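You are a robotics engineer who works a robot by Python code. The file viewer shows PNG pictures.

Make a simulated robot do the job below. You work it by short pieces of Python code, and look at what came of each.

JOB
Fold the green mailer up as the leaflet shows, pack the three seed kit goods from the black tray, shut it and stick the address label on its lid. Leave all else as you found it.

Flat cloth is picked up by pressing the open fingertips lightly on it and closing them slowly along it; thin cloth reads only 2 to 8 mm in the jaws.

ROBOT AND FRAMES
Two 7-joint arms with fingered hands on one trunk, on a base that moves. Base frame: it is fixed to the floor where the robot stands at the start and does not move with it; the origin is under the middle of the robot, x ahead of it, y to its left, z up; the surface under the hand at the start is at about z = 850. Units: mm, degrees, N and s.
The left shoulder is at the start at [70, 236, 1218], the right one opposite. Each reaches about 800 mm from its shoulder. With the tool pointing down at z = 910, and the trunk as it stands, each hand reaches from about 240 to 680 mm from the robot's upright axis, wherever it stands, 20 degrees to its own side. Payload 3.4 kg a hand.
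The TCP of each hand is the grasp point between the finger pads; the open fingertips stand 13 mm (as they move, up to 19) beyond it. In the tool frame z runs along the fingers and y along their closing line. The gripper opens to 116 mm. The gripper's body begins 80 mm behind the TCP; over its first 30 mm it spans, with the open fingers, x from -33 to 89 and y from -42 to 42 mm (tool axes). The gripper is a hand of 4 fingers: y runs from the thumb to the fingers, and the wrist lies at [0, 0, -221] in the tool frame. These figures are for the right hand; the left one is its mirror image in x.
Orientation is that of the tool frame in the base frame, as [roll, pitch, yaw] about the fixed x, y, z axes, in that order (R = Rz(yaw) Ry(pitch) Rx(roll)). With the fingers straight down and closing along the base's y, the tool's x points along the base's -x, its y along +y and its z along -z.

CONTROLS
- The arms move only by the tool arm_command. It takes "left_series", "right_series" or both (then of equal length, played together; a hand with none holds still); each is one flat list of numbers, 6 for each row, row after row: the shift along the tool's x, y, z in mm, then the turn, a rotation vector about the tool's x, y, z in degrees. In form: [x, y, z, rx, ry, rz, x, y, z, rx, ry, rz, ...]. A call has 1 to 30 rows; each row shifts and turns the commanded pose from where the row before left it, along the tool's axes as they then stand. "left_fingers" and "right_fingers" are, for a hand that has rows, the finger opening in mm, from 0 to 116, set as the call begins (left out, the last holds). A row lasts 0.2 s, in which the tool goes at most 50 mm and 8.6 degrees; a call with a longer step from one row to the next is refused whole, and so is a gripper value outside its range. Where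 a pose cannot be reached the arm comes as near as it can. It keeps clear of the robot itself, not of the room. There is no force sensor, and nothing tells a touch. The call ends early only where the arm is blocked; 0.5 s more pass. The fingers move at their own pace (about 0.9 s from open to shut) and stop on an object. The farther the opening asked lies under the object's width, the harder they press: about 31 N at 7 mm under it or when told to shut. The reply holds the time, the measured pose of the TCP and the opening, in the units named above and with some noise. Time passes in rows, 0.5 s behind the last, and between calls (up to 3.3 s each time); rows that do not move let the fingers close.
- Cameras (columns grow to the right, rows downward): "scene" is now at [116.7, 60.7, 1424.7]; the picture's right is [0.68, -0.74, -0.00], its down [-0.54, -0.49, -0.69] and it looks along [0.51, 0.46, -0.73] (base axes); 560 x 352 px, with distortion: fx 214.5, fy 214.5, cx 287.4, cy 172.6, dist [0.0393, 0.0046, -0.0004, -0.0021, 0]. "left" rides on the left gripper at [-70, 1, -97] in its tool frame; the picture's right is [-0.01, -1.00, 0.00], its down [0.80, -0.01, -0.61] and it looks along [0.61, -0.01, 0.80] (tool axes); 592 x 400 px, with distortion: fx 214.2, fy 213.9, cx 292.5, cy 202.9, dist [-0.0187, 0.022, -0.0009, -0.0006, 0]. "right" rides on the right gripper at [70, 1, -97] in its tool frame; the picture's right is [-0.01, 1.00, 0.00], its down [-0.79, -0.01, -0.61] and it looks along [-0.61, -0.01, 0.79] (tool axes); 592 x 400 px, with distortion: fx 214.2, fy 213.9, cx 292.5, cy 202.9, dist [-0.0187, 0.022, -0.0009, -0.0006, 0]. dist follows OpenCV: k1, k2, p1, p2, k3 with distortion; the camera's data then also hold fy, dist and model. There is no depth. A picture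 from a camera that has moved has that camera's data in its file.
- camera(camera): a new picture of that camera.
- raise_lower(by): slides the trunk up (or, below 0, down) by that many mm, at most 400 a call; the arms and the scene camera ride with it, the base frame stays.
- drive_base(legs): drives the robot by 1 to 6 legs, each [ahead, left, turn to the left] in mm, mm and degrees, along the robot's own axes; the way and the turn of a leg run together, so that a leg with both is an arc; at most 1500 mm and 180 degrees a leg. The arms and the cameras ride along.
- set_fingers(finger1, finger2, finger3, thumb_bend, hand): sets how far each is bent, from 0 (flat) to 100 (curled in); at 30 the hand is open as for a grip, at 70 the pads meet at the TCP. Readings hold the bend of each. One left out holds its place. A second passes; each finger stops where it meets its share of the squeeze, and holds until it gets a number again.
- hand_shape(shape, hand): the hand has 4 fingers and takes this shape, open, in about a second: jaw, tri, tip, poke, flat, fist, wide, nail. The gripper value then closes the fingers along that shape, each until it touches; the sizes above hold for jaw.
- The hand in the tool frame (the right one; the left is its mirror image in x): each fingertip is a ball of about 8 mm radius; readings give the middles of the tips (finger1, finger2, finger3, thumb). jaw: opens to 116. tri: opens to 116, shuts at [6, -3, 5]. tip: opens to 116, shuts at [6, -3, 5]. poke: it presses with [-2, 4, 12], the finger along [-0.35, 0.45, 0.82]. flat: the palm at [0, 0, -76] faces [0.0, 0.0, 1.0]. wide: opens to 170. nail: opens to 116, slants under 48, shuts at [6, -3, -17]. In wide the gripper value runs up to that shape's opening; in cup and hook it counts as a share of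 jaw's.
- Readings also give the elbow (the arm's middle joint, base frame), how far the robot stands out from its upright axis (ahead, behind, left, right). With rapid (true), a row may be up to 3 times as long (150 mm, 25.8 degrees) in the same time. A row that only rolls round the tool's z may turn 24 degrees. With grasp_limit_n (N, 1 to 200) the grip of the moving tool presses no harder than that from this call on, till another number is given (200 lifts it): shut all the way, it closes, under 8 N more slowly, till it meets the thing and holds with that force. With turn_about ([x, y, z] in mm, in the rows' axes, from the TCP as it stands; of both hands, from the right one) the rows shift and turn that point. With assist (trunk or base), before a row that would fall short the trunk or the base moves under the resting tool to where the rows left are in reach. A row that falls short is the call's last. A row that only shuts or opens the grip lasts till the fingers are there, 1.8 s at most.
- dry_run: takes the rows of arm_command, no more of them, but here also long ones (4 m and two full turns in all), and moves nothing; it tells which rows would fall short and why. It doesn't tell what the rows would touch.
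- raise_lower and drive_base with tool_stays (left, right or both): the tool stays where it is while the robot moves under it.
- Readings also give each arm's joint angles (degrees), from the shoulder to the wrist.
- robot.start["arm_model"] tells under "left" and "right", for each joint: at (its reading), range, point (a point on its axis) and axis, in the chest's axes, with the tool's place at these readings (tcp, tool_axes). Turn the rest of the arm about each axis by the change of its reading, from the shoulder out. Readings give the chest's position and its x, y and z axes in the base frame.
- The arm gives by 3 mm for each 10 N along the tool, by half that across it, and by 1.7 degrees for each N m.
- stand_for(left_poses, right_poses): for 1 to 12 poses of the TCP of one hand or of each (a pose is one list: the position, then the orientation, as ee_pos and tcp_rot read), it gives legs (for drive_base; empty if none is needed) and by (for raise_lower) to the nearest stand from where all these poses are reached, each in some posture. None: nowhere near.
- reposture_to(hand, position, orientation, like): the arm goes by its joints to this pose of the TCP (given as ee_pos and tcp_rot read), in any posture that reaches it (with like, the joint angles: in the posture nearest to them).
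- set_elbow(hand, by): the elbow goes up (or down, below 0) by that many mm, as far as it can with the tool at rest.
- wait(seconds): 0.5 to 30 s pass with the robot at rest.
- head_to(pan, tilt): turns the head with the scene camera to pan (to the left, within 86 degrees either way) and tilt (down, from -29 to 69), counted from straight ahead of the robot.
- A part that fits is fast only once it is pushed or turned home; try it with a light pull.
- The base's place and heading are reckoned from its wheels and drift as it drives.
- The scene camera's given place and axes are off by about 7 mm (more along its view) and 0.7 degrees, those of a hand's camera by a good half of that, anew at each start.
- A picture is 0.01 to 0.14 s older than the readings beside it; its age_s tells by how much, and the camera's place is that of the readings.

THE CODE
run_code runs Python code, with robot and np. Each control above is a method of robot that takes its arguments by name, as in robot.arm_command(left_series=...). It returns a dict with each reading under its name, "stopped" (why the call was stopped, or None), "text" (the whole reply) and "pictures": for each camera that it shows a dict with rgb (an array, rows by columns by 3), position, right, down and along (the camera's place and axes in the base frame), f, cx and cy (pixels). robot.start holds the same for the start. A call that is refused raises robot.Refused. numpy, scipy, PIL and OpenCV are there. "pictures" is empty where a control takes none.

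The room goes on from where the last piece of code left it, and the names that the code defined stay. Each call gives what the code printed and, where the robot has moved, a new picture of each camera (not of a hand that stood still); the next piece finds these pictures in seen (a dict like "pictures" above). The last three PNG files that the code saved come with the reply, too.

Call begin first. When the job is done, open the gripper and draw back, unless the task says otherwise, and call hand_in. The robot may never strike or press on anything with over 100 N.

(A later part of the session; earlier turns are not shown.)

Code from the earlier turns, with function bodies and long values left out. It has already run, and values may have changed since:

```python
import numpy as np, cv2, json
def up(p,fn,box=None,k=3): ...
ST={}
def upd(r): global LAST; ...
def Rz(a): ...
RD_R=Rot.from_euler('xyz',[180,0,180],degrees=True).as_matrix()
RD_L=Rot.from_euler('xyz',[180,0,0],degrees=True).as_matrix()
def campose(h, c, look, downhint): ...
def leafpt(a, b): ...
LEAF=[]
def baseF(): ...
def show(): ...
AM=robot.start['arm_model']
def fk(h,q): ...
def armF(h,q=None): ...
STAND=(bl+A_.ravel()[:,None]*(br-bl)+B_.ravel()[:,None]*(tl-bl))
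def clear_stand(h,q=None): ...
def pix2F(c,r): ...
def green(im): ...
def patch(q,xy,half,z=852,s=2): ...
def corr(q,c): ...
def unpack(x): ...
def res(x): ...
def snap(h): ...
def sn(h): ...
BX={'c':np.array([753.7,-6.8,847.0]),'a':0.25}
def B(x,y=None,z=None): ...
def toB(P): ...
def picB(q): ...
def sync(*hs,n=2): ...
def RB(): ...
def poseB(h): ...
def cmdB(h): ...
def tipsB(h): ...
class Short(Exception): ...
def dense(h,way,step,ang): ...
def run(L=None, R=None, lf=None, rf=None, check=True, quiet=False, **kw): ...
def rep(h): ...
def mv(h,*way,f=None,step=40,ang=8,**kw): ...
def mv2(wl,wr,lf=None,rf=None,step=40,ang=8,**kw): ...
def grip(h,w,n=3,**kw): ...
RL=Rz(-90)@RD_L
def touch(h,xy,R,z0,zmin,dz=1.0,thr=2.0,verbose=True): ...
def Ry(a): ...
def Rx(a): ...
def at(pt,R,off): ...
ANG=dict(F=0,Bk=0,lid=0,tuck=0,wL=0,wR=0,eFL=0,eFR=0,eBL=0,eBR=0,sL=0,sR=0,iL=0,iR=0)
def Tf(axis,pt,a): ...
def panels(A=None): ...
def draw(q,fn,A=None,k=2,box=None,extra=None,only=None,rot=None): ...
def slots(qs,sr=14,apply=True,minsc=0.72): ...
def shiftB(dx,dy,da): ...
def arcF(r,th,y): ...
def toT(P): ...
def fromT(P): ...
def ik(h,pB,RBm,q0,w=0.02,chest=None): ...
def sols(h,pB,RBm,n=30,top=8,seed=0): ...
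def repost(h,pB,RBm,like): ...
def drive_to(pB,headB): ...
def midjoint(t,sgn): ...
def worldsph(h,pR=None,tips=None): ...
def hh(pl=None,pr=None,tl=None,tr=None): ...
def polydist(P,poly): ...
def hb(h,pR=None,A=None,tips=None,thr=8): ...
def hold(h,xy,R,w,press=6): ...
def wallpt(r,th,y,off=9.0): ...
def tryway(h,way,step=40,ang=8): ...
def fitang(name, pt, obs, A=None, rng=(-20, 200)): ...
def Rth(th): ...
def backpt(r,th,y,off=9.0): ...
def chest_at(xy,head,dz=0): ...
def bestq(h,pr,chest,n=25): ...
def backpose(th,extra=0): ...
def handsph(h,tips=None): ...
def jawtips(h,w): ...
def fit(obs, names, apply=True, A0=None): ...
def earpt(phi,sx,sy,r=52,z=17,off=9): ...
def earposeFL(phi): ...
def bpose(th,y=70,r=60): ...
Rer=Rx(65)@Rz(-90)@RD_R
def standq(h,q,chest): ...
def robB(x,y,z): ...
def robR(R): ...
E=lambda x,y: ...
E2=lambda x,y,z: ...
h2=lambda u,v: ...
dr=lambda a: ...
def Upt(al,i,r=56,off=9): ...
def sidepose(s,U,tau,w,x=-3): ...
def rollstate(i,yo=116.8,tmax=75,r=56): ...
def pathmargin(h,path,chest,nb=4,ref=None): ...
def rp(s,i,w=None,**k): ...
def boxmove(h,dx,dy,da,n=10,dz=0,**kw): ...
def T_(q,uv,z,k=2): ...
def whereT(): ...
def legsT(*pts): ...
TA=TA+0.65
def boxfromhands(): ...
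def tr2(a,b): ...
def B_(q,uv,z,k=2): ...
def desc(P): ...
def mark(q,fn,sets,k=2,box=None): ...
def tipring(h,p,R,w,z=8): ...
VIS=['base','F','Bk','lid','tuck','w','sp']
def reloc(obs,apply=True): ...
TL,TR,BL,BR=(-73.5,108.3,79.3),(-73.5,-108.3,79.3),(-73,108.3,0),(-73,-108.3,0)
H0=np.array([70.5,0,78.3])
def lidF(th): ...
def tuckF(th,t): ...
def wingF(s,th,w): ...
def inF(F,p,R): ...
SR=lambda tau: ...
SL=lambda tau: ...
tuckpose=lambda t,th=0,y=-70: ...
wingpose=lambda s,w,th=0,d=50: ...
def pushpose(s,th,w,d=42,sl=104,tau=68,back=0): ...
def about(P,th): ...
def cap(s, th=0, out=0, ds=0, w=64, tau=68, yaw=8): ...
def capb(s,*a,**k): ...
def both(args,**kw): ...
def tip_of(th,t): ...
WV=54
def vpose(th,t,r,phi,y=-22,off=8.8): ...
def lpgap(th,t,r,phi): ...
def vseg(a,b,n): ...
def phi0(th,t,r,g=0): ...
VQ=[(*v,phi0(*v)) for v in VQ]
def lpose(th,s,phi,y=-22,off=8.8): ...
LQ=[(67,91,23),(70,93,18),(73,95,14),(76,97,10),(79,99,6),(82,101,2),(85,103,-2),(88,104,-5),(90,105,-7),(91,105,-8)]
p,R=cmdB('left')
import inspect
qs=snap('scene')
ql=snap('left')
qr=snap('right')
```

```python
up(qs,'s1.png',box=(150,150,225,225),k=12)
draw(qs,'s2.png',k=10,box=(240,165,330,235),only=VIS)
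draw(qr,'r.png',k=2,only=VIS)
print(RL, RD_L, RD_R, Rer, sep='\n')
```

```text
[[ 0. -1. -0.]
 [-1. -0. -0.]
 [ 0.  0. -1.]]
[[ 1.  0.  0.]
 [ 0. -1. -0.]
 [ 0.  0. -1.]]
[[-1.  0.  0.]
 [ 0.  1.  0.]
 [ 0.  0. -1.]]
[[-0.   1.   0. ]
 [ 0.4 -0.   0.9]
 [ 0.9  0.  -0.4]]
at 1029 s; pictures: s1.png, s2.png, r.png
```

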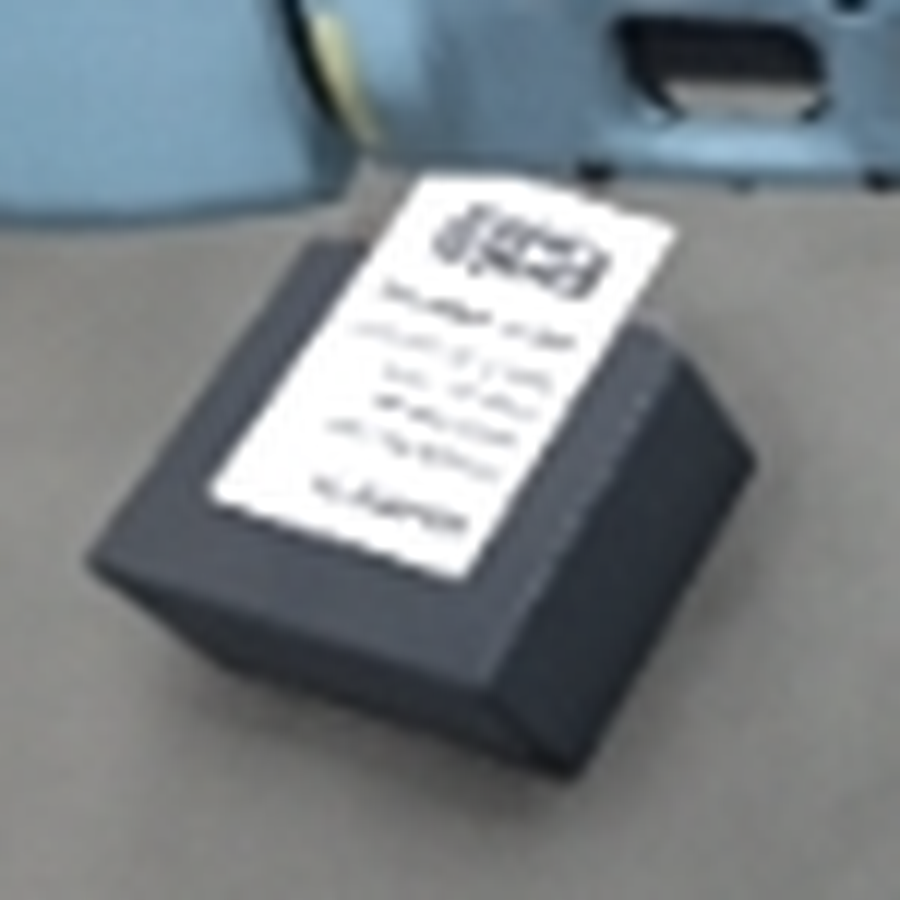

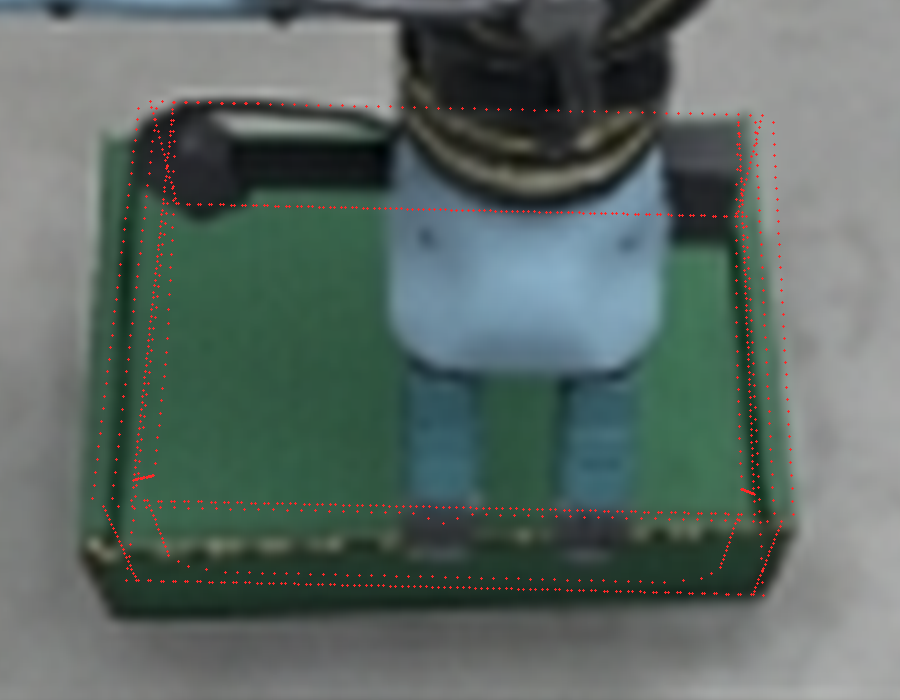

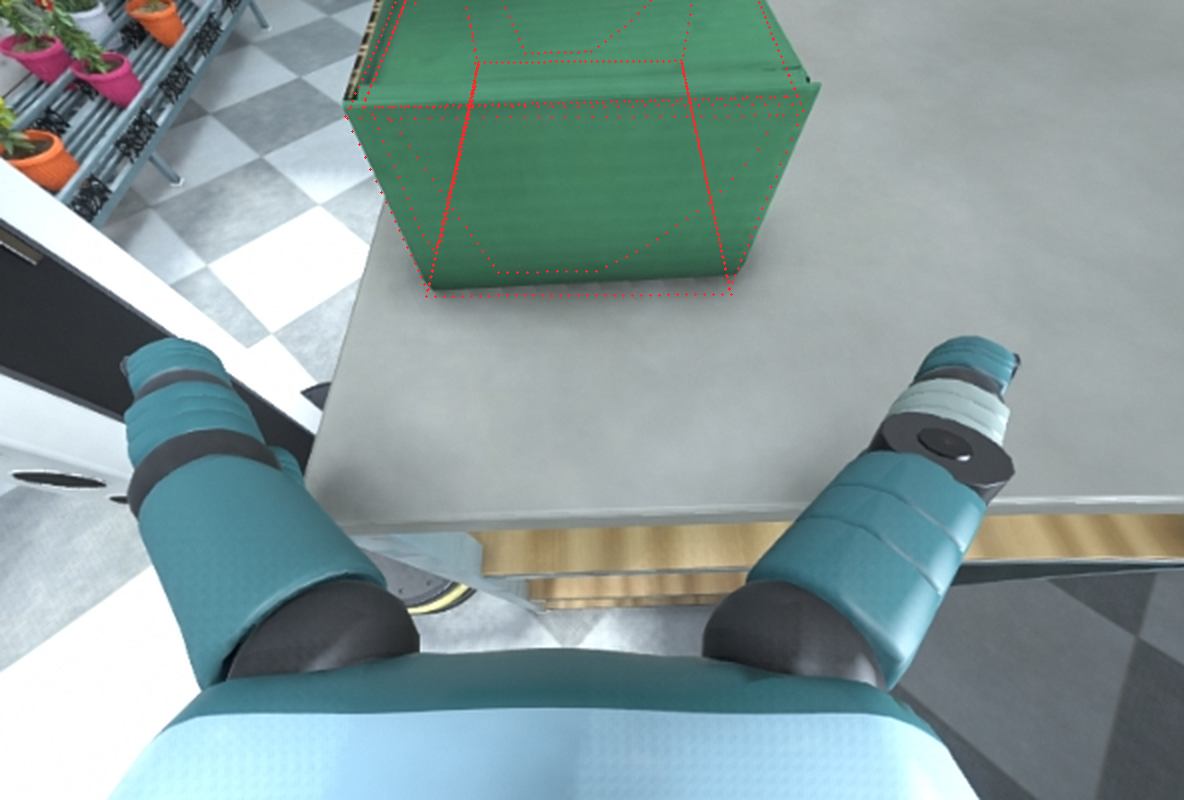

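```python
s2=lambda u,v:(2*(240+u/10),2*(165+v/10))
reloc([(qr,TR,(344,103)),(qr,BR,(432,290)),(qr,(72,-108.3,0),(739,274)),(qr,(72,-108.3,79.3),(820,84)),
       (qs,TL,s2(82,545)),(qs,TR,s2(797,525)),(qs,BL,s2(110,618)),(qs,BR,s2(768,598))])
draw(qs,'s2.png',k=10,box=(240,165,330,235),only=VIS)
s1=lambda u,v:(2*(150+u/12),2*(150+v/12))
for z in (70,80):
    print(z,[B_(qs,s1(*uv),z) for uv in [(208,490),(463,580),(680,228),(435,150)]])
    print('disp',[B_(qs,s1(*uv),z) for uv in [(85,563),(490,695),(690,340),(312,240)]])
print('bottom',[B_(qs,s1(*uv),0) for uv in [(225,665),(575,780),(757,460)]])
rep('left');rep('right'); print(robB(0,0,0), baseF()[1]-BX['a'])
```

```text
shift [-4.1 10.   4. ] res [ 2.6  3.7  0.6  0.6 -2.2 -0.1 -5.   2.8 -1.6  0.  -2.  -1.2 -0.6 -0.1 -2.1 -1. ]
box {'c': array([958.8, -43.5, 847. ]), 'a': np.float64(-192.42198301797652)}
70 [array([ 38.8, 370.6,  70. ]), array([  8.8, 298.3,  70. ]), array([117. , 256.7,  70. ]), array([146.9, 331. ,  70. ])]
disp [array([ 18.7, 397.4,  70. ]), array([-24.2, 285.4,  70. ]), array([ 79.7, 248.8,  70. ]), array([117.4, 359.7,  70. ])]
80 [array([ 33.9, 364.8,  80. ]), array([  4.3, 293.6,  80. ]), array([110.9, 252.7,  80. ]), array([140.3, 325.8,  80. ])]
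disp [array([ 14. , 391.2,  80. ]), array([-28.2, 280.9,  80. ]), array([ 74.1, 244.9,  80. ]), array([111.2, 354.1,  80. ])]
bottom [array([ 16.8, 393.3,   0. ]), array([-23.3, 288.2,   0. ]), array([ 76. , 250.1,   0. ])]
left at [-65.7 -29.1 167.4] err [-1.  -1.5 -1. ] rot [ 0.   0.1 -0.1] w 53.5 
right at [ -11.7 -201.1   44. ] err [-0.9 -1.3 -1. ] rot [-0.   0.  -0.1] w 168.5 stand 697
[-402.1   10.6    0. ] 357.22198301797647
at 1029 s; pictures: s2.png
```

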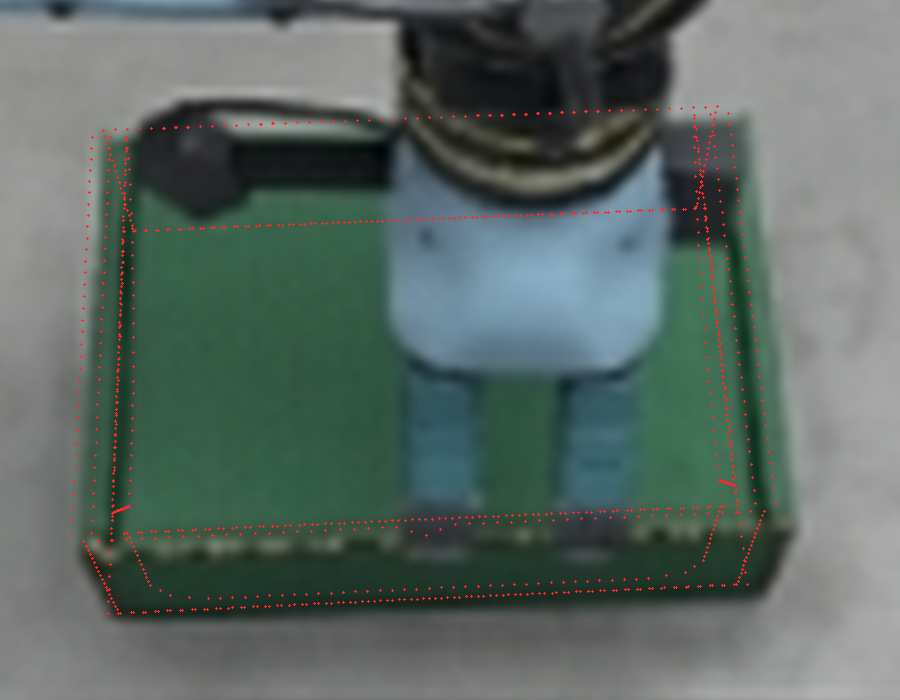

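```python
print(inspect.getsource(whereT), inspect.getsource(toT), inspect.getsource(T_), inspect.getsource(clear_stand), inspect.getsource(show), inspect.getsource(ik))
print(whereT()); print({k:v for k,v in ST.items() if 'stand' in k or 'joint' in k or 'out' in k})
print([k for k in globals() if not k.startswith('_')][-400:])
```

```text
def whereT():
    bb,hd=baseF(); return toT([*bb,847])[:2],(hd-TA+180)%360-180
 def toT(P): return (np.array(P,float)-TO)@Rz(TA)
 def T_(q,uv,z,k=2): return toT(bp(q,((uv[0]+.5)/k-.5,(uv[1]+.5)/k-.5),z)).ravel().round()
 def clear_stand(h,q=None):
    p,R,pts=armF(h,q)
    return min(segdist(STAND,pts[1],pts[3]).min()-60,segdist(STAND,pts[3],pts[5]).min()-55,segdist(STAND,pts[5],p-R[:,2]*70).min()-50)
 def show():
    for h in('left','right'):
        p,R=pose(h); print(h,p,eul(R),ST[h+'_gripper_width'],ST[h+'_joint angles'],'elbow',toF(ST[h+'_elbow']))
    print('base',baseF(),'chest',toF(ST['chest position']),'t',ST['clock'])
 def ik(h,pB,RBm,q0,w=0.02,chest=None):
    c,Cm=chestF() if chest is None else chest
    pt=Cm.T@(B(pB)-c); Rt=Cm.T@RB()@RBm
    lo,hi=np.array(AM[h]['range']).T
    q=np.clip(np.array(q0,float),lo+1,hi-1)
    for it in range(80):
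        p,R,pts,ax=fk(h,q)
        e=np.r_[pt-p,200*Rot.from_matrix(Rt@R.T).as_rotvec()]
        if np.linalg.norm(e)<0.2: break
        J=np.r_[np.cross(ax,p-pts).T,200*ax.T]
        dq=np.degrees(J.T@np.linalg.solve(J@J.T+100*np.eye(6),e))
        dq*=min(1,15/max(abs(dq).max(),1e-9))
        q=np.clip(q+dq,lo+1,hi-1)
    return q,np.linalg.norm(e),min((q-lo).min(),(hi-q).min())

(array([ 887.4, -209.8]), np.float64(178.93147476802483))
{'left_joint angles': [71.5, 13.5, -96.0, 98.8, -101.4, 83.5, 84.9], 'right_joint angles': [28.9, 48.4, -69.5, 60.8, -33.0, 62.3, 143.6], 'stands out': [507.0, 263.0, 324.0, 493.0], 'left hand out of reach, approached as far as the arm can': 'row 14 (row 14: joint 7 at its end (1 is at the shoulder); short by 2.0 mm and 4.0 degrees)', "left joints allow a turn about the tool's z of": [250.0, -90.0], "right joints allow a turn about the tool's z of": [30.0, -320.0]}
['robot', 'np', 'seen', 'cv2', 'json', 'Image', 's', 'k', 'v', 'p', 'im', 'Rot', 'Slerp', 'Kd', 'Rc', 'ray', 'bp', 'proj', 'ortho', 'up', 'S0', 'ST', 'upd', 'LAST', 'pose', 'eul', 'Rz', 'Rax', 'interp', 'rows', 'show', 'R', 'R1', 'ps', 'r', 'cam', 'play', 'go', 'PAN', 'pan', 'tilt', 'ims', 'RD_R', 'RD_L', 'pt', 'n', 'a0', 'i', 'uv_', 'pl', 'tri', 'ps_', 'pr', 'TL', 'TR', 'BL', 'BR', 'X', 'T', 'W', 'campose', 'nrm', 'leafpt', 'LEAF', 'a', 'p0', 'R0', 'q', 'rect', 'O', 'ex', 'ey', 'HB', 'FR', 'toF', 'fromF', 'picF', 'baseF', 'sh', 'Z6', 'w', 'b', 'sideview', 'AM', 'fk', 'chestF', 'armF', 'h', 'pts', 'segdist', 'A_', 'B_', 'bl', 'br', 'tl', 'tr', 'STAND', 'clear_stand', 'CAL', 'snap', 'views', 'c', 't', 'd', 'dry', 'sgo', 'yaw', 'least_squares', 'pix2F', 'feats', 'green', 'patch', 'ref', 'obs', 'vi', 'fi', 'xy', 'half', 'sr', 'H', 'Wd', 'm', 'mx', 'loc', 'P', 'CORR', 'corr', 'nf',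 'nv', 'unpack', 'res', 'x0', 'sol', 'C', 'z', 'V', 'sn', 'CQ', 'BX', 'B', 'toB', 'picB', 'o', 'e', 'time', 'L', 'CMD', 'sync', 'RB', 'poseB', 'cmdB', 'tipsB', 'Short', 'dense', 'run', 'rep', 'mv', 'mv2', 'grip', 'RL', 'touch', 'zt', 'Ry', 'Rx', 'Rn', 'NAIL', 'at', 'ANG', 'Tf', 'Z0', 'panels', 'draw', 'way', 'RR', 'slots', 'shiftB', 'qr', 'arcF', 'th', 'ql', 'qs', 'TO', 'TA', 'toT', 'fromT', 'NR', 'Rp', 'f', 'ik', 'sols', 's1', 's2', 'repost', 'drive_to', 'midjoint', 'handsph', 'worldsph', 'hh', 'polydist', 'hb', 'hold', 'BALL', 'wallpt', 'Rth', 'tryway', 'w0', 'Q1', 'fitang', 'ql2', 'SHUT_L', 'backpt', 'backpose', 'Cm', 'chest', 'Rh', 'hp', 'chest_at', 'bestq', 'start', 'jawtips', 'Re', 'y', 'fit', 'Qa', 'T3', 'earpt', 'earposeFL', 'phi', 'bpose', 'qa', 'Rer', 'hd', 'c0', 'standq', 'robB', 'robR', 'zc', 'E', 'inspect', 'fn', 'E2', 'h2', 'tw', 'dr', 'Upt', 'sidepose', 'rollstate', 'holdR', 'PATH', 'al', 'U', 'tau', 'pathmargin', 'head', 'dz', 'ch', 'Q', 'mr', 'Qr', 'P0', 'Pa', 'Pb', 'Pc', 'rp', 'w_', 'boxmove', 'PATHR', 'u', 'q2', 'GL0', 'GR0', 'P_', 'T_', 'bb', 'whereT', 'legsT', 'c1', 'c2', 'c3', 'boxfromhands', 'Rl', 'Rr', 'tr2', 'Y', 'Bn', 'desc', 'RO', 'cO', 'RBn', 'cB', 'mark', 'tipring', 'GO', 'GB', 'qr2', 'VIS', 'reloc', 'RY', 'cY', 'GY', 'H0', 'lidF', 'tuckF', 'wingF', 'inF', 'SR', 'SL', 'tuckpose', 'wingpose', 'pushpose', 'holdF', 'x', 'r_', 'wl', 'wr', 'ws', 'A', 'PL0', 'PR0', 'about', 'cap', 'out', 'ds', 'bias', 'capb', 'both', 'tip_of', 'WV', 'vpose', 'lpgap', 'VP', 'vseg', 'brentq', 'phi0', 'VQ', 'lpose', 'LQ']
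at 1029 s; pictures: none, as the robot has not moved
```

```python
sync('left','right')
pl,Rl=cmdB('left'); pr,Rr=cmdB('right')
mv2([(pl+[0,30,60],Rl),(pl+[-10,200,110],Rl)],[(pr+[0,-30,60],Rr),(pr+[0,-40,200],Rr)])
upd(robot.hand_shape(shape='jaw',hand='right'))
qq=sols('right',robB(330,-220,280),Rz(-3)@RD_R,n=30)
print()
qq2=sols('left',robB(330,220,280),Rz(-3)@RD_L,n=30)
show()
```

```text
left at [-75.8 173.9 279.3] err [-0.1  3.   1.9] rot [-0.3  0.1 -0.1] w 53.5 
right at [ -12.6 -240.5  245. ] err [-0.9  0.6  1. ] rot [ 0.  0. -0.] w 168.5 stand 707
6 [  44.   66.  -48.  138.   78. -102.  -26.] elbow [-251.  -473.1  444.6] stand 672
6 [  47.   67.  -51.  138.   79. -100.  -25.] elbow [-250.3 -475.1  451.7] stand 672
6 [ 122.   67. -128.  138.   91.  -76.  -23.] elbow [-239.1 -476.3  575.6] stand 672
6 [ 60.  70. -64. 138.  81. -96. -25.] elbow [-248.  -480.3  476.4] stand 672
6 [ 84.  72. -89. 138.  85. -88. -24.] elbow [-244.7 -483.4  513.6] stand 672
6 [ 78.  72. -83. 138.  84. -90. -24.] elbow [-245.5 -483.1  504.5] stand 672
6 [ 91.  72. -96. 138.  86. -86. -23.] elbow [-243.8 -483.3  523.1] stand 672
6 [ 51.  68. -55. 138.  79. -99. -25.] elbow [-249.6 -477.1  460. ] stand 672

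7 [  35.   60.  -38.  137. -106.  108.  153.] elbow [-207.8  468.3  416.6] 
7 [ 70.  70. -75. 137. -97.  92. 156.] elbow [-198.3  486.9  493.7] 
7 [ 77.  71. -82. 137. -96.  90. 156.] elbow [-197.2  487.6  504.4] 
7 [  45.   65.  -49.  137.   77. -102.  -26.] elbow [-204.   478.   444.3] 
7 [  48.   66.  -51.  137.   78. -101.  -26.] elbow [-203.2  479.7  450.5] 
7 [ 89.  71. -95. 137. -94.  86. 156.] elbow [-195.4  487.6  523.2] 
7 [ 106.   69. -113.  137.  -91.   81.  157.] elbow [-193.1  485.1  550.9] 
7 [ 60.  69. -65. 137.  81. -96. -25.] elbow [-200.2  484.9  476.2] 
left [ 995.8 -229.7 1126. ] [171.7  -0.2  73.4] 53.5 [80.7, 59.0, -86.1, 132.3, -88.6, 92.7, 71.7] elbow [1005.1 -523.  1348. ]
right [1022.6  188.8 1092.2] [ 180.   -65.  -106.5] 115.9 [37.1, 78.8, -63.8, 97.3, -29.9, 62.2, 164.3] elbow [1354.9  369.8 1317. ]
base (array([1349.2, -140.4]), 164.79999999999995) chest [1347.5 -143.3 1372.6] t 1032.5
at 1033 s; pictures: scene, right, left
```

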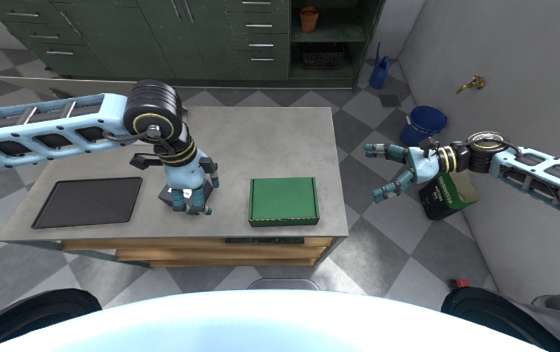

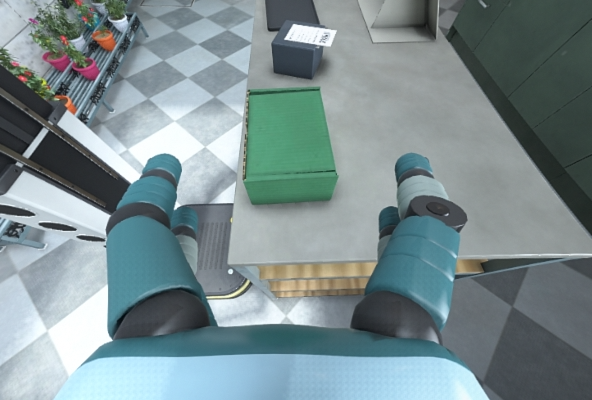

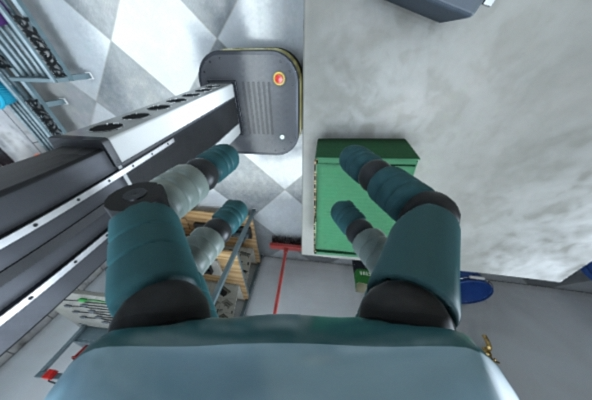

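```python
qs=snap('scene'); qr=snap('right'); ql=snap('left')
up(qs,'s.png',k=2); up(qr,'r1.png',box=(230,0,370,100),k=8)
for n,uv in dict(sack=(858,440),sack2=(842,400),bucket=(805,285),can=(745,175),broom=(905,565),cab=(705,178),cab2=(300,165),wall=(800,120),wall2=(960,520)).items(): print(n,T_(qs,uv,0))
for n,uv in dict(c1=(662,214),c2=(695,472),c3=(20,478)).items(): print(n,T_(qs,uv,847))
print(ST['stands out'])
```

```text
sack [ 283.  864. -847.]
sack2 [ 124.  858. -847.]
bucket [-438.  876. -847.]
can [-1184.   760.  -847.]
broom [ 688.  864. -847.]
cab [-1166.   541.  -847.]
cab2 [-1266. -1625.  -847.]
wall [-1650.  1177.  -847.]
wall2 [ 554. 1097. -847.]
c1 [ 2. 19.  0.]
c2 [597.   4.   0.]
c3 [  577. -1041.     0.]
[481.0, 263.0, 517.0, 561.0]
at 1033 s; pictures: s.png, r1.png
```

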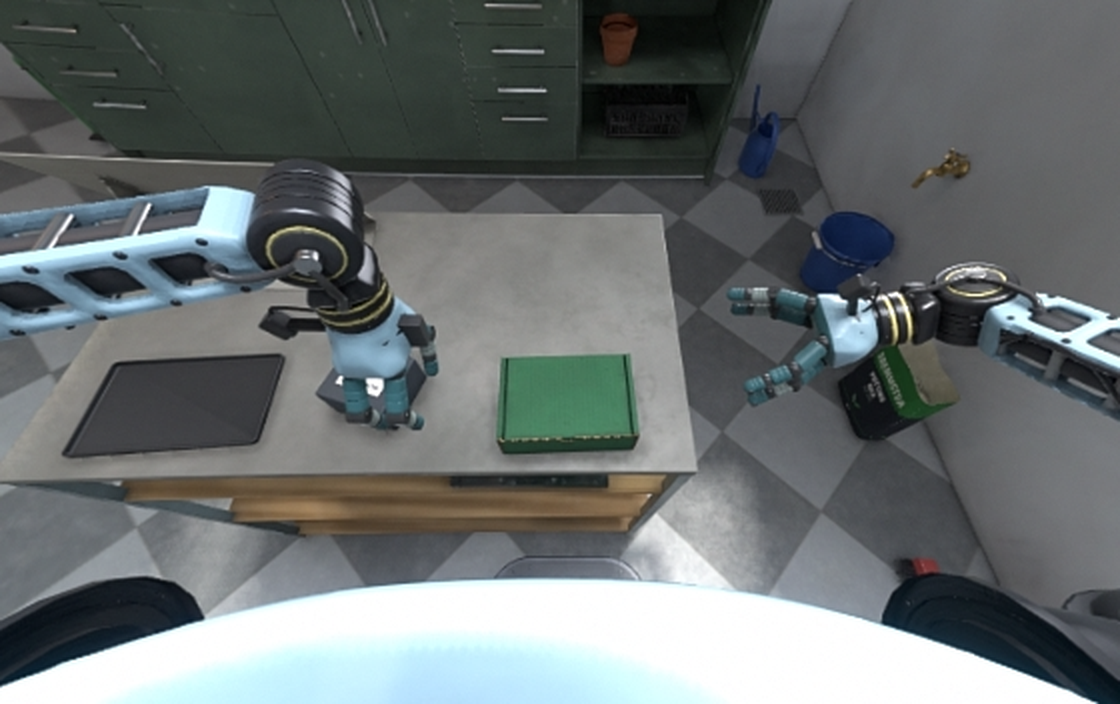

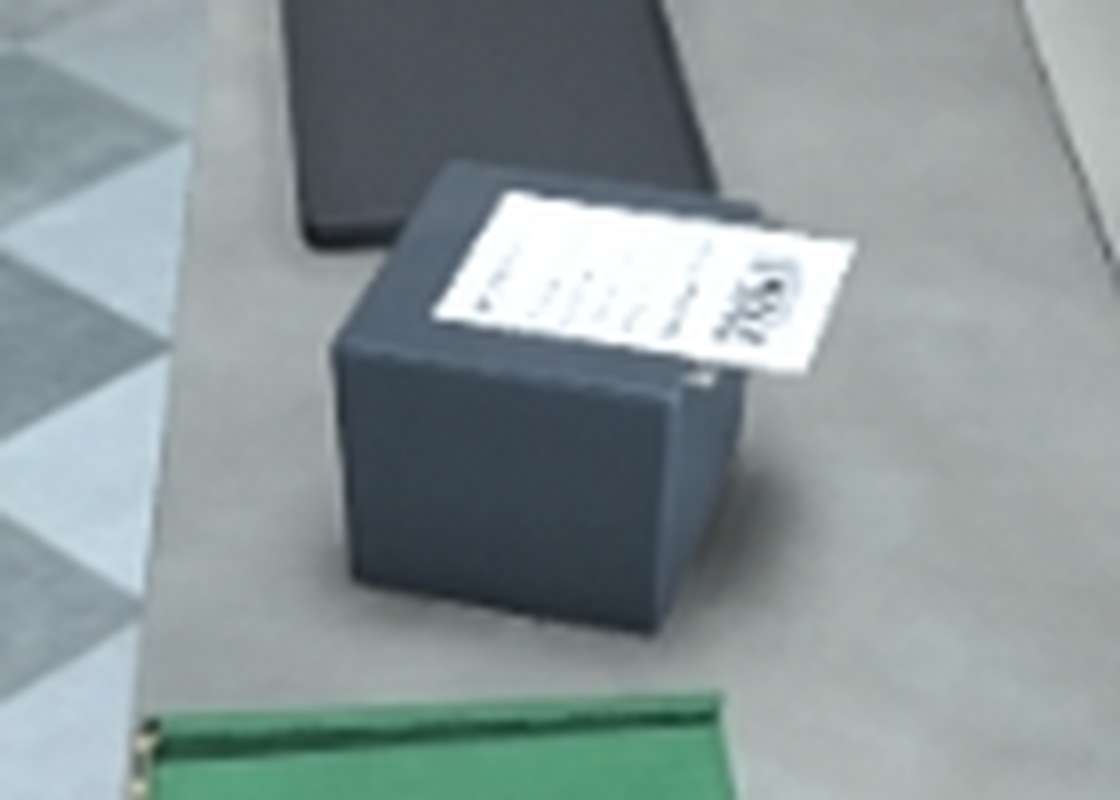

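```python
def travelq(h,p,R):
    lo,hi=np.array(AM[h]['range']).T; rng=np.random.default_rng(1); out=[]
    for i in range(40):
        q0=rng.uniform(lo,hi); q0[:4]=np.array([50,20,-60,100])+rng.normal(0,25,4)
        q,e,m=ik(h,p,R,q0)
        if e<1 and m>8:
            el=toB(armF(h,q)[2][3]); out.append((abs(el[1]-robB(0,0,0)[1]),m,q,el))
    out.sort(key=lambda x:x[0])
    for o in out[:6]: print(round(o[0]),round(o[1]),o[2].round(),o[3].round())
    return out
for h,s in(('left',1),('right',-1)):
    # hand pointing ahead, closing line upright
    for sg in (1,-1):
        R=np.stack([[0,-sg,0],[0,0,sg],[1,0,0]],1).astype(float)
        if np.linalg.det(R)<0: R[:,0]*=-1
        print(h,'tool y up' if sg>0 else 'tool y down', 'x',R[:,0])
        travelq(h,robB(520,s*150,300),Rz(-3)@R)
r=robot.head_to(pan=-80,tilt=50); upd(r); qs2=snap('scene'); up(qs2,'s.png',k=2)
```

```text
left tool y up x [-0.  1. -0.]
178 12 [-21. -11. -12. 121. -32. -12.  17.] [-397.  188.  267.]
178 12 [-21. -11. -12. 121. -32. -12.  17.] [-397.  188.  267.]
275 23 [-15.  10. -22. 121. -59. -28.  60.] [-364.  286.  258.]
335 23 [ -7.  25. -32. 121. -60. -41.  74.] [-326.  346.  271.]
348 23 [  -5.   28.  -35.  121.  120.   44. -104.] [-315.  358.  276.]
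350 23 [  -4.   28.  -36.  121.  120.   44. -103.] [-313.  360.  277.]
left tool y down x [-0. -1. -0.]
192 15 [-21.  -8. -13. 121. 140.  14.  27.] [-394.  202.  264.]
199 16 [-20.  -7. -14. 121. 136.  15.  32.] [-393.  210.  262.]
226 22 [-18.  -1. -17. 121. 127.  19.  45.] [-385.  237.  258.]
280 23 [ -14.   12.  -23.  121.  -60.  -29. -118.] [-362.  291.  258.]
315 23 [ -10.   20.  -28.  121.  -61.  -36. -111.] [-341.  326.  264.]
333 23 [ -7.  24. -32. 121. 120.  40.  73.] [-328.  343.  270.]
right tool y up x [-0.  1. -0.]
174 11 [-22. -12. -11. 122. -32. -12.  17.] [-414. -163.  267.]
175 12 [-22. -11. -11. 122. -33. -12.  18.] [-414. -164.  267.]
281 22 [-15.  12. -22. 122. -60. -29.  62.] [-389. -270.  257.]
345 22 [ -7.  26. -33. 122. -60. -42.  74.] [-354. -334.  272.]
354 22 [  -5.   29.  -35.  122.  120.   45. -104.] [-347. -344.  276.]
357 22 [  -4.   29.  -35.  122.  120.   45. -103.] [-346. -346.  277.]
right tool y down x [-0. -1. -0.]
188 15 [-21.  -8. -12. 122. 139.  14.  28.] [-413. -178.  263.]
196 16 [-21.  -7. -13. 122. 136.  15.  32.] [-412. -185.  262.]
222 22 [-19.  -1. -16. 122. 127.  19.  45.] [-407. -212.  258.]
279 22 [ -15.   11.  -22.  122.  -60.  -29. -119.] [-390. -268.  257.]
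319 22 [ -10.   20.  -28.  122.  -61.  -37. -111.] [-371. -308.  264.]
372 22 [ -1.  33. -39. 122. 121.  49.  80.] [-333. -361.  285.]
at 1034 s; pictures: scene, s.png
```

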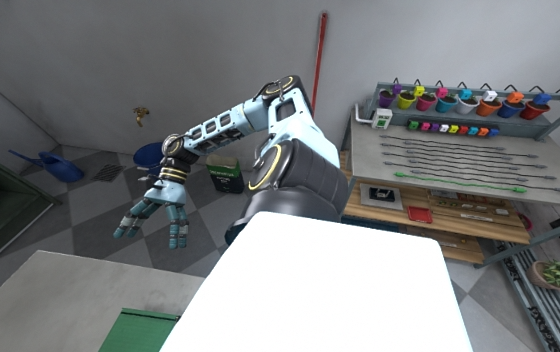

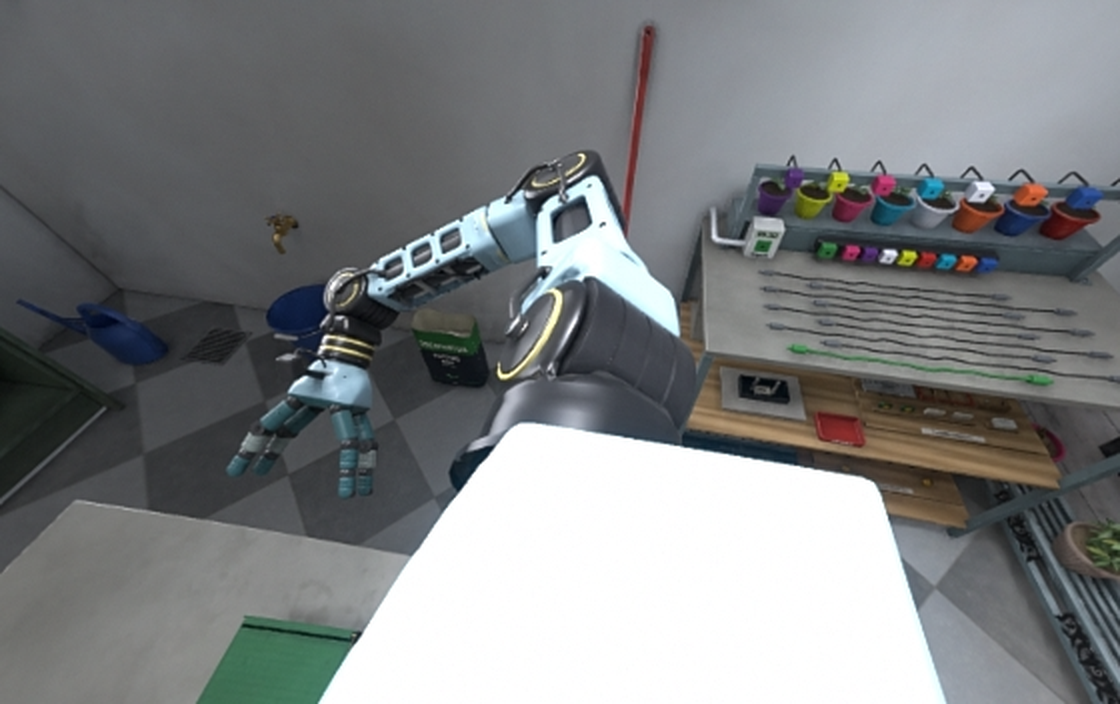

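```python
for z in (800,847,900):
    print(z,[T_(qs2,uv,z) for uv in [(706,352),(704,232),(1100,400)]])
print('leg',T_(qs2,(955,533),0))
print('shoulders',[toB(armF(h,ST[h+'_joint angles'])[2][1]) for h in('left','right')])
print(AM['left']['range'])
print(robot.start['text'][:3000] if 'text' in robot.start else list(robot.start))
```

```text
800 [array([1040.,  543.,  -47.]), array([1049., 1019.,  -47.]), array([1824.,  546.,  -47.])]
847 [array([1027.,  503.,    0.]), array([1036.,  949.,    0.]), array([1764.,  505.,    0.])]
900 [array([1013.,  457.,   53.]), array([1021.,  871.,   53.]), array([1697.,  459.,   53.])]
leg [2062.  558. -847.]
shoulders [array([-323.8,  244.4,  526.3]), array([-344.6, -227.3,  525.1])]
[[-66.0, 170.0], [-23.0, 147.0], [-147.0, 147.0], [2.0, 144.0], [-164.0, 164.0], [-115.0, 115.0], [-172.0, 172.0]]
clock: 0.0
left_ee_pos: [351.8, 368.8, 1113.1]
left_tcp_rot: [180.0, 0.0, 180.0]
left_gripper_width: 115.7
left_shape: jaw
left_bend: [30.0, 30.0, 30.0, 30.0]
left_fingertips: [[-19.1, 65.8, 5.5], [18.5, 66.8, 4.4], [18.7, -65.2, 4.1], [-19.1, -66.2, 4.9]]
left_joint angles: [14.6, 100.4, 3.6, 122.5, -71.5, 99.7, -56.9]
left_elbow: [86.5, 502.8, 1277.3]
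right_ee_pos: [486.1, 81.5, 1049.8]
right_tcp_rot: [-180.0, -0.1, 179.9]
right_gripper_width: 115.7
right_shape: jaw
right_bend: [30.0, 30.0, 30.0, 30.0]
right_fingertips: [[19.4, 66.3, 5.7], [-19.8, 66.0, 4.7], [-18.5, -66.7, 5.6], [18.9, -65.8, 5.1]]
right_joint angles: [74.7, -11.0, -55.4, 63.0, 56.8, -114.0, -28.1]
right_elbow: [328.4, -160.2, 1164.0]
trunk travel left (down, up): [-725.0, 215.0]
robot x, y, heading: [-2.2, -1.0, -0.3]
stands out: [534.0, 263.0, 577.0, 296.0]
chest position: [3.9, 1.4, 1217.8]
chest axes: [[1.0, 0.0, -0.0024], [0.0, 1.0, -0.0019], [0.0024, 0.0019, 1.0]]
head pan, tilt: [42.5, 46.3]
at 1034 s; pictures: none, as the robot has not moved
```

```python
upd(robot.head_to(pan=0,tilt=55))
RHd=np.stack([[0,-1,0],[0,0,-1],[1,0,0]],1).astype(float)   # pointing +x, tool y down
RHu=np.stack([[0,1,0],[0,0,1],[1,0,0]],1).astype(float)     # pointing +x, tool y up
print(np.linalg.det(RHd),np.linalg.det(RHu))
RB0=Rz(baseF()[1]-BX['a'])
repost('right',robB(500,-170,310),RB0@RHu,[-15,12,-22,122,-60,-29,62])
repost('left',robB(500,170,310),RB0@RHd,[-14,12,-23,121,-60,-29,-118])
print(ST['stands out'])
```

```text
1.0 1.0
left [ 996.5 -229.8 1126.8] [171.7  -0.2  73.4] 53.5 [80.8, 59.0, -86.1, 132.3, -88.5, 92.7, 71.7] elbow [1007.6 -525.3 1348.3]
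right [ 911.4  153.3 1157.3] [  90.2    0.1 -105.3] 115.8 [19.1, 53.8, -63.7, 128.2, -52.6, -67.0, 94.8] elbow [1328.3  318.4 1205.1]
base (array([1349.2, -140.4]), 164.79999999999995) chest [1347.7 -143.7 1372.1] t 1040.1
left [ 821.4 -174.1 1156.6] [-89.9   0.1  74.6] 53.7 [16.4, 51.5, -60.6, 127.7, -53.4, -64.8, -87.3] elbow [1105.3 -526.  1196.4]
right [ 911.4  153.5 1157.3] [  90.2    0.1 -105.3] 115.8 [19.1, 53.8, -63.6, 128.2, -52.4, -67.0, 94.7] elbow [1328.3  318.4 1205.1]
base (array([1349.2, -140.4]), 164.79999999999995) chest [1349.  -142.9 1371.1] t 1044.8
[518.0, 263.0, 506.0, 512.0]
at 1045 s; pictures: scene, right, left
```

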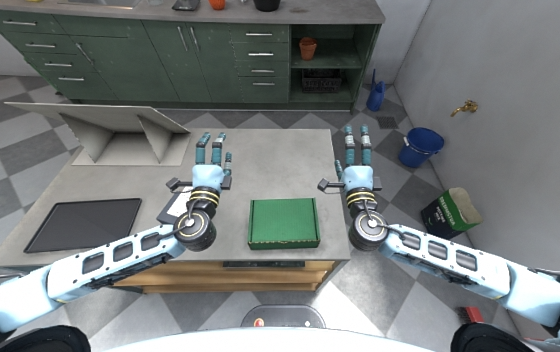

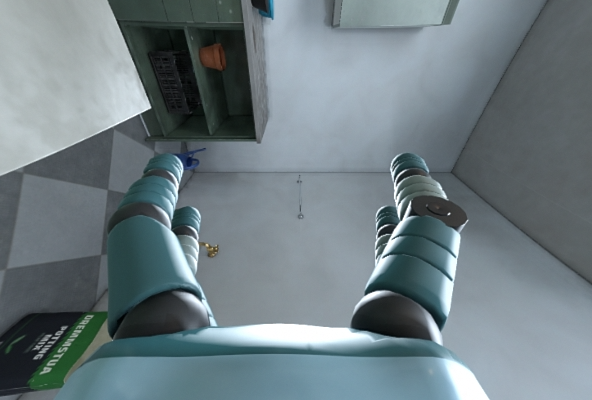

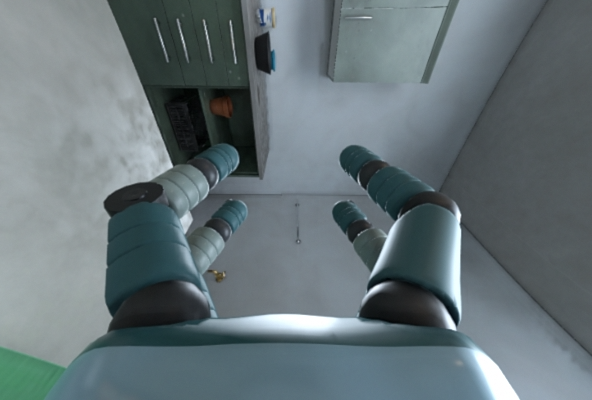

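```python
for h in('left','right'):
    r=upd(robot.set_elbow(hand=h,by=-85)); print(r['stopped'],ST[h+'_joint angles'],ST['stands out'])
sync('left','right')
legsT((975,-210),(975,110),140)
print(ST['stands out'])
upd(robot.head_to(pan=0,tilt=60))
```

```text
None [-18.9, 15.3, -20.9, 127.5, -56.6, -29.4, -119.9] [518.0, 263.0, 362.0, 512.0]
None [-15.1, 26.1, -25.7, 128.1, -58.2, -38.2, 70.3] [518.0, 263.0, 362.0, 416.0]
T (array([973. , 105.9]), np.float64(140.13147476802487)) 53.7 115.8
[518.0, 263.0, 362.0, 416.0]
at 1056 s; pictures: scene, right, left
```

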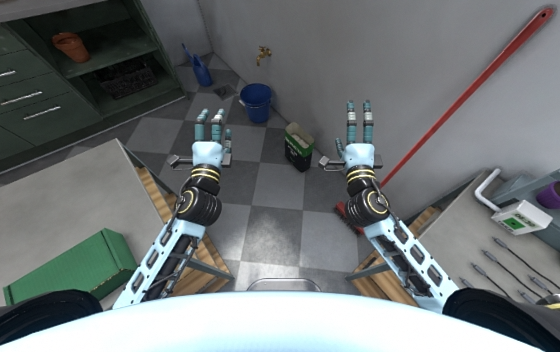

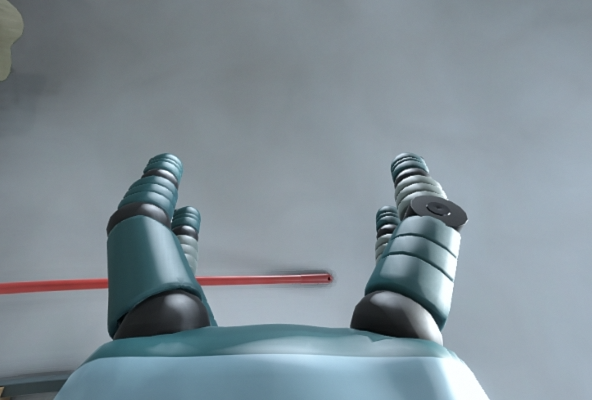

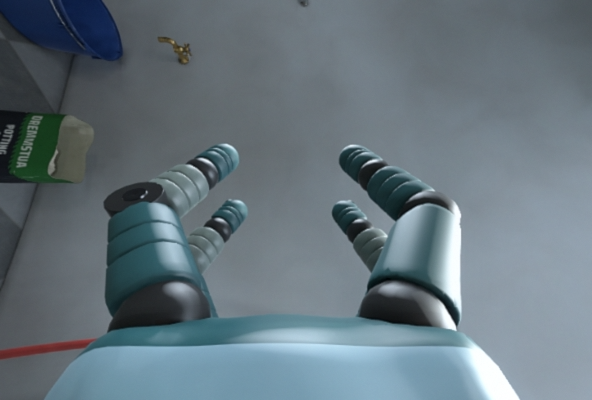

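```python
legsT((625,405),180,(-400,405))
```

```text
T (array([-381.1,  394.8]), np.float64(179.8314747680248)) 53.7 115.8
at 1067 s; pictures: scene, right, left
```

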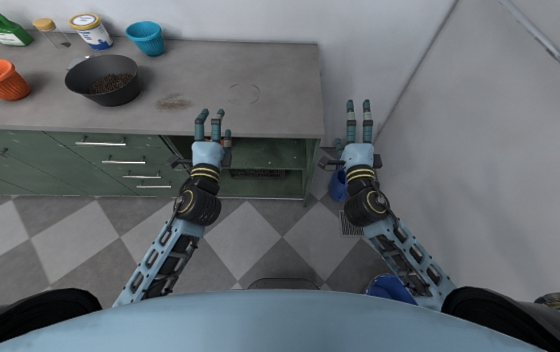

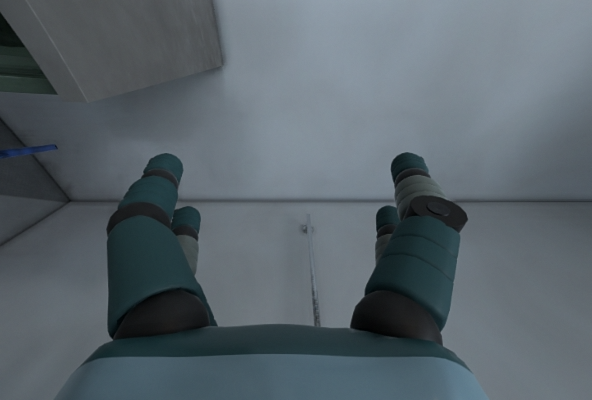

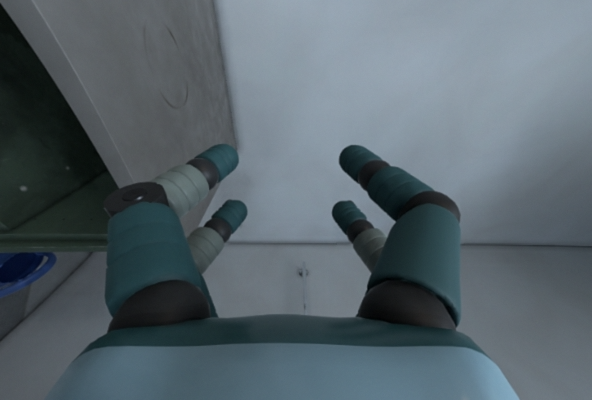

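```python
legsT((-450,300),-90,0,(-450,-220))
qs=snap('scene'); up(qs,'s.png',k=2)
```

```text
T (array([-438.8, -207.4]), np.float64(1.2314747680248388)) 53.7 115.8
at 1079 s; pictures: scene, right, left, s.png
```

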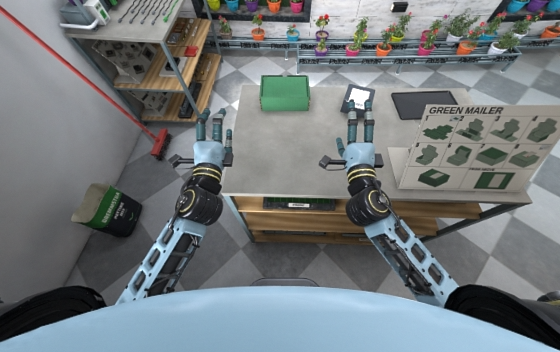

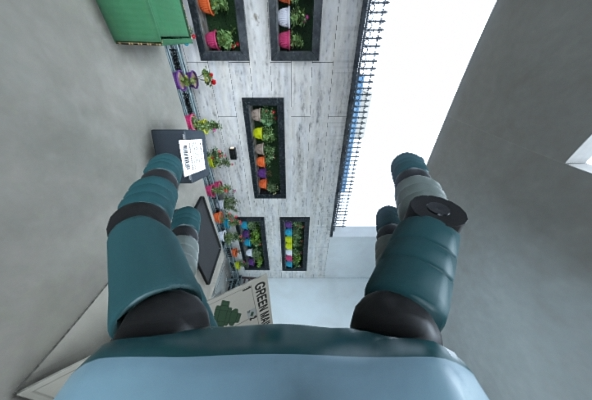

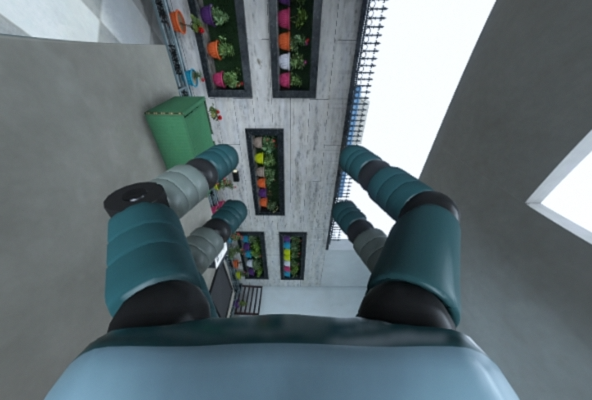

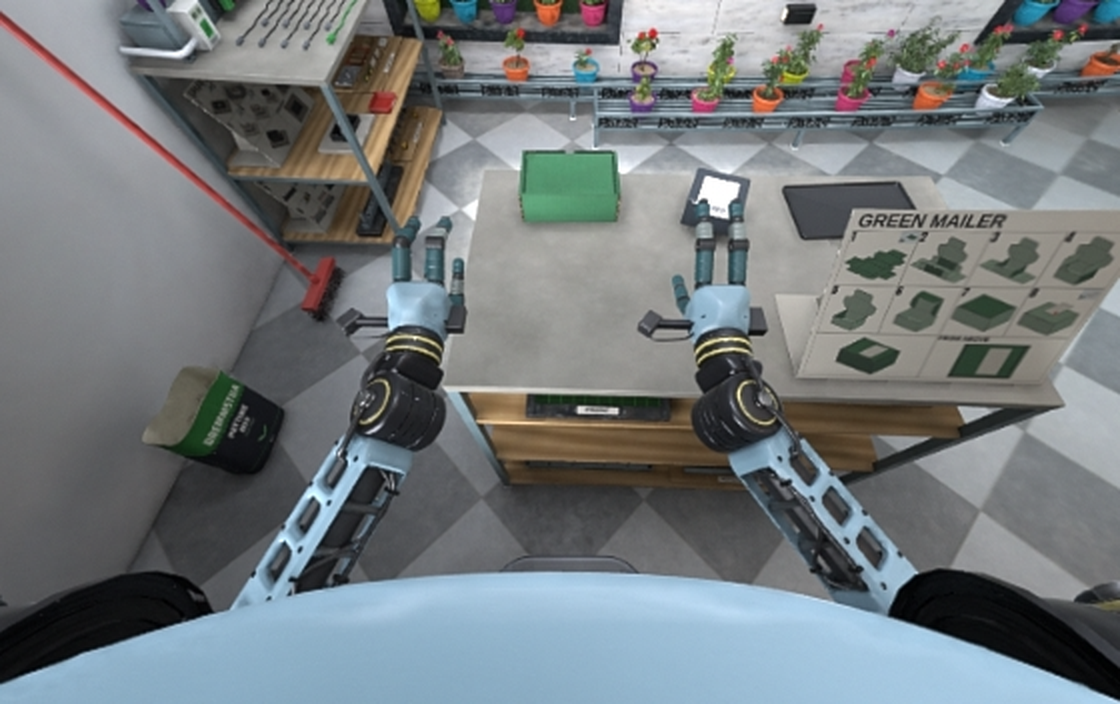

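```python
C={n:T_(qs,uv,847) for n,uv in dict(nl=(442,386),fl=(484,168),nr=(1063,405),fr=(935,177)).items()}; print(C)
print('box back bottom',B_(qs,(524,221),0),B_(qs,(617,220),0),'top',B_(qs,(519,193),79),B_(qs,(621,193),79),B_(qs,(522,151),79),B_(qs,(617,151),79))
print('leaflet bottom',T_(qs,(797,376),847),T_(qs,(1040,382),847),'base',T_(qs,(775,295),847))
print(type(LEAF), STAND.min(0),STAND.max(0))
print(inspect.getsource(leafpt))
```

```text
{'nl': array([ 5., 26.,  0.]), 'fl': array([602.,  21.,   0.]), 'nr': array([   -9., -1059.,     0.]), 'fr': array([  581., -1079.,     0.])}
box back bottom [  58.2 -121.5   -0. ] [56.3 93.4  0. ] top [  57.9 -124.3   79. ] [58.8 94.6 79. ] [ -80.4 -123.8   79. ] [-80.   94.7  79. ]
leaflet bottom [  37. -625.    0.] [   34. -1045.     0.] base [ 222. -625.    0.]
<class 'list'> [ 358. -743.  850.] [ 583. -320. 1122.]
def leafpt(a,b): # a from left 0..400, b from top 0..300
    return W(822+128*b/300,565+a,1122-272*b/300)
at 1079 s; pictures: none, as the robot has not moved
```

```python
TO=fromT([8,14,0]); shiftB(-10,-13,0)
print(whereT())
STAND=np.array([fromT([30+130*b,-635-425*a,275*b]) for a in np.linspace(0,1,15) for b in np.linspace(0,1,10)])
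def TB(p): return toB(fromT(p))
def TR_(): return RB().T@Rz(TA)
cpos=TB([-130,-800,190]); look=TR_()@np.array([190,-60,-130.])
for dh in ([0,0,-1],[0,1,0],[0,-1,0],[0,0,1]):
    p,R=campose('right',cpos,look,TR_()@np.array(dh,float))
    print(dh,toT(B(p)).round(),(TR_().T@R[:,2]).round(2)); sols('right',p,R,n=12,top=3)
print([type(x) for x in LEAF], len(LEAF))
```

```text
box {'c': array([971.4, -33. , 847. ]), 'a': np.float64(-192.42198301797652)}
(array([-446.8, -221.4]), np.float64(1.2314747680248388))
[0, 0, -1] [ -33. -830.  127.] [ 0.9 -0.3  0.1]
42 [  9.  66. -76.  60. 102.  73.  91.] elbow [846.5 461.5 390.9] stand 119
41 [ 13.  67. -84.  60. 105.  74.  91.] elbow [839.6 462.  393.2] stand 119
36 [  27.   66. -105.   60.  113.   79.   93.] elbow [819.2 461.6 399.1] stand 119
[0, 1, 0] [ -35. -833.  126.] [ 0.5 -0.8 -0.3]
45 [ 14.  75. -65.  92. -16. -70. -74.] elbow [838.4 480.  434.4] stand 105
44 [ 41.  76. -98.  92. -12. -71. -68.] elbow [815.1 481.5 451.7] stand 105
24 [ -11.    5.   33.   92.  -45.  -30. -148.] elbow [896.3 259.7 252.7] stand 105
[0, -1, 0] [ -34. -827.  123.] [ 0.8  0.4 -0.5]
37 [ -7.  60.   1.  39. -39.  64.  87.] elbow [861.7 458.4 383.8] stand 125
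37 [ 10.  73. -56.  39.   9.  61.  73.] elbow [839.5 477.2 426.3] stand 125
33 [  44.   74. -114.   39.   39.   64.   64.] elbow [811.8 478.4 443.8] stand 125
[0, 0, 1] [ -36. -831.  122.] [ 0.3 -0.1 -0.9]
58 [  4.  89. -39.  79.  92. -36. -81.] elbow [850.  495.2 501.2] stand 110
58 [  7.  89. -42.  79. -88.  36.  99.] elbow [849.7 495.2 501.4] stand 110
58 [ 14.  89. -49.  79.  92. -36. -81.] elbow [849.3 495.2 502.1] stand 110
[<class 'dict'>, <class 'dict'>, <class 'dict'>] 3
at 1079 s; pictures: none, as the robot has not moved
```

```python
for i,q in enumerate(LEAF): up(q,'leaf%d.png'%i,k=2)
```

```text
at 1079 s; pictures: leaf0.png, leaf1.png, leaf2.png
```

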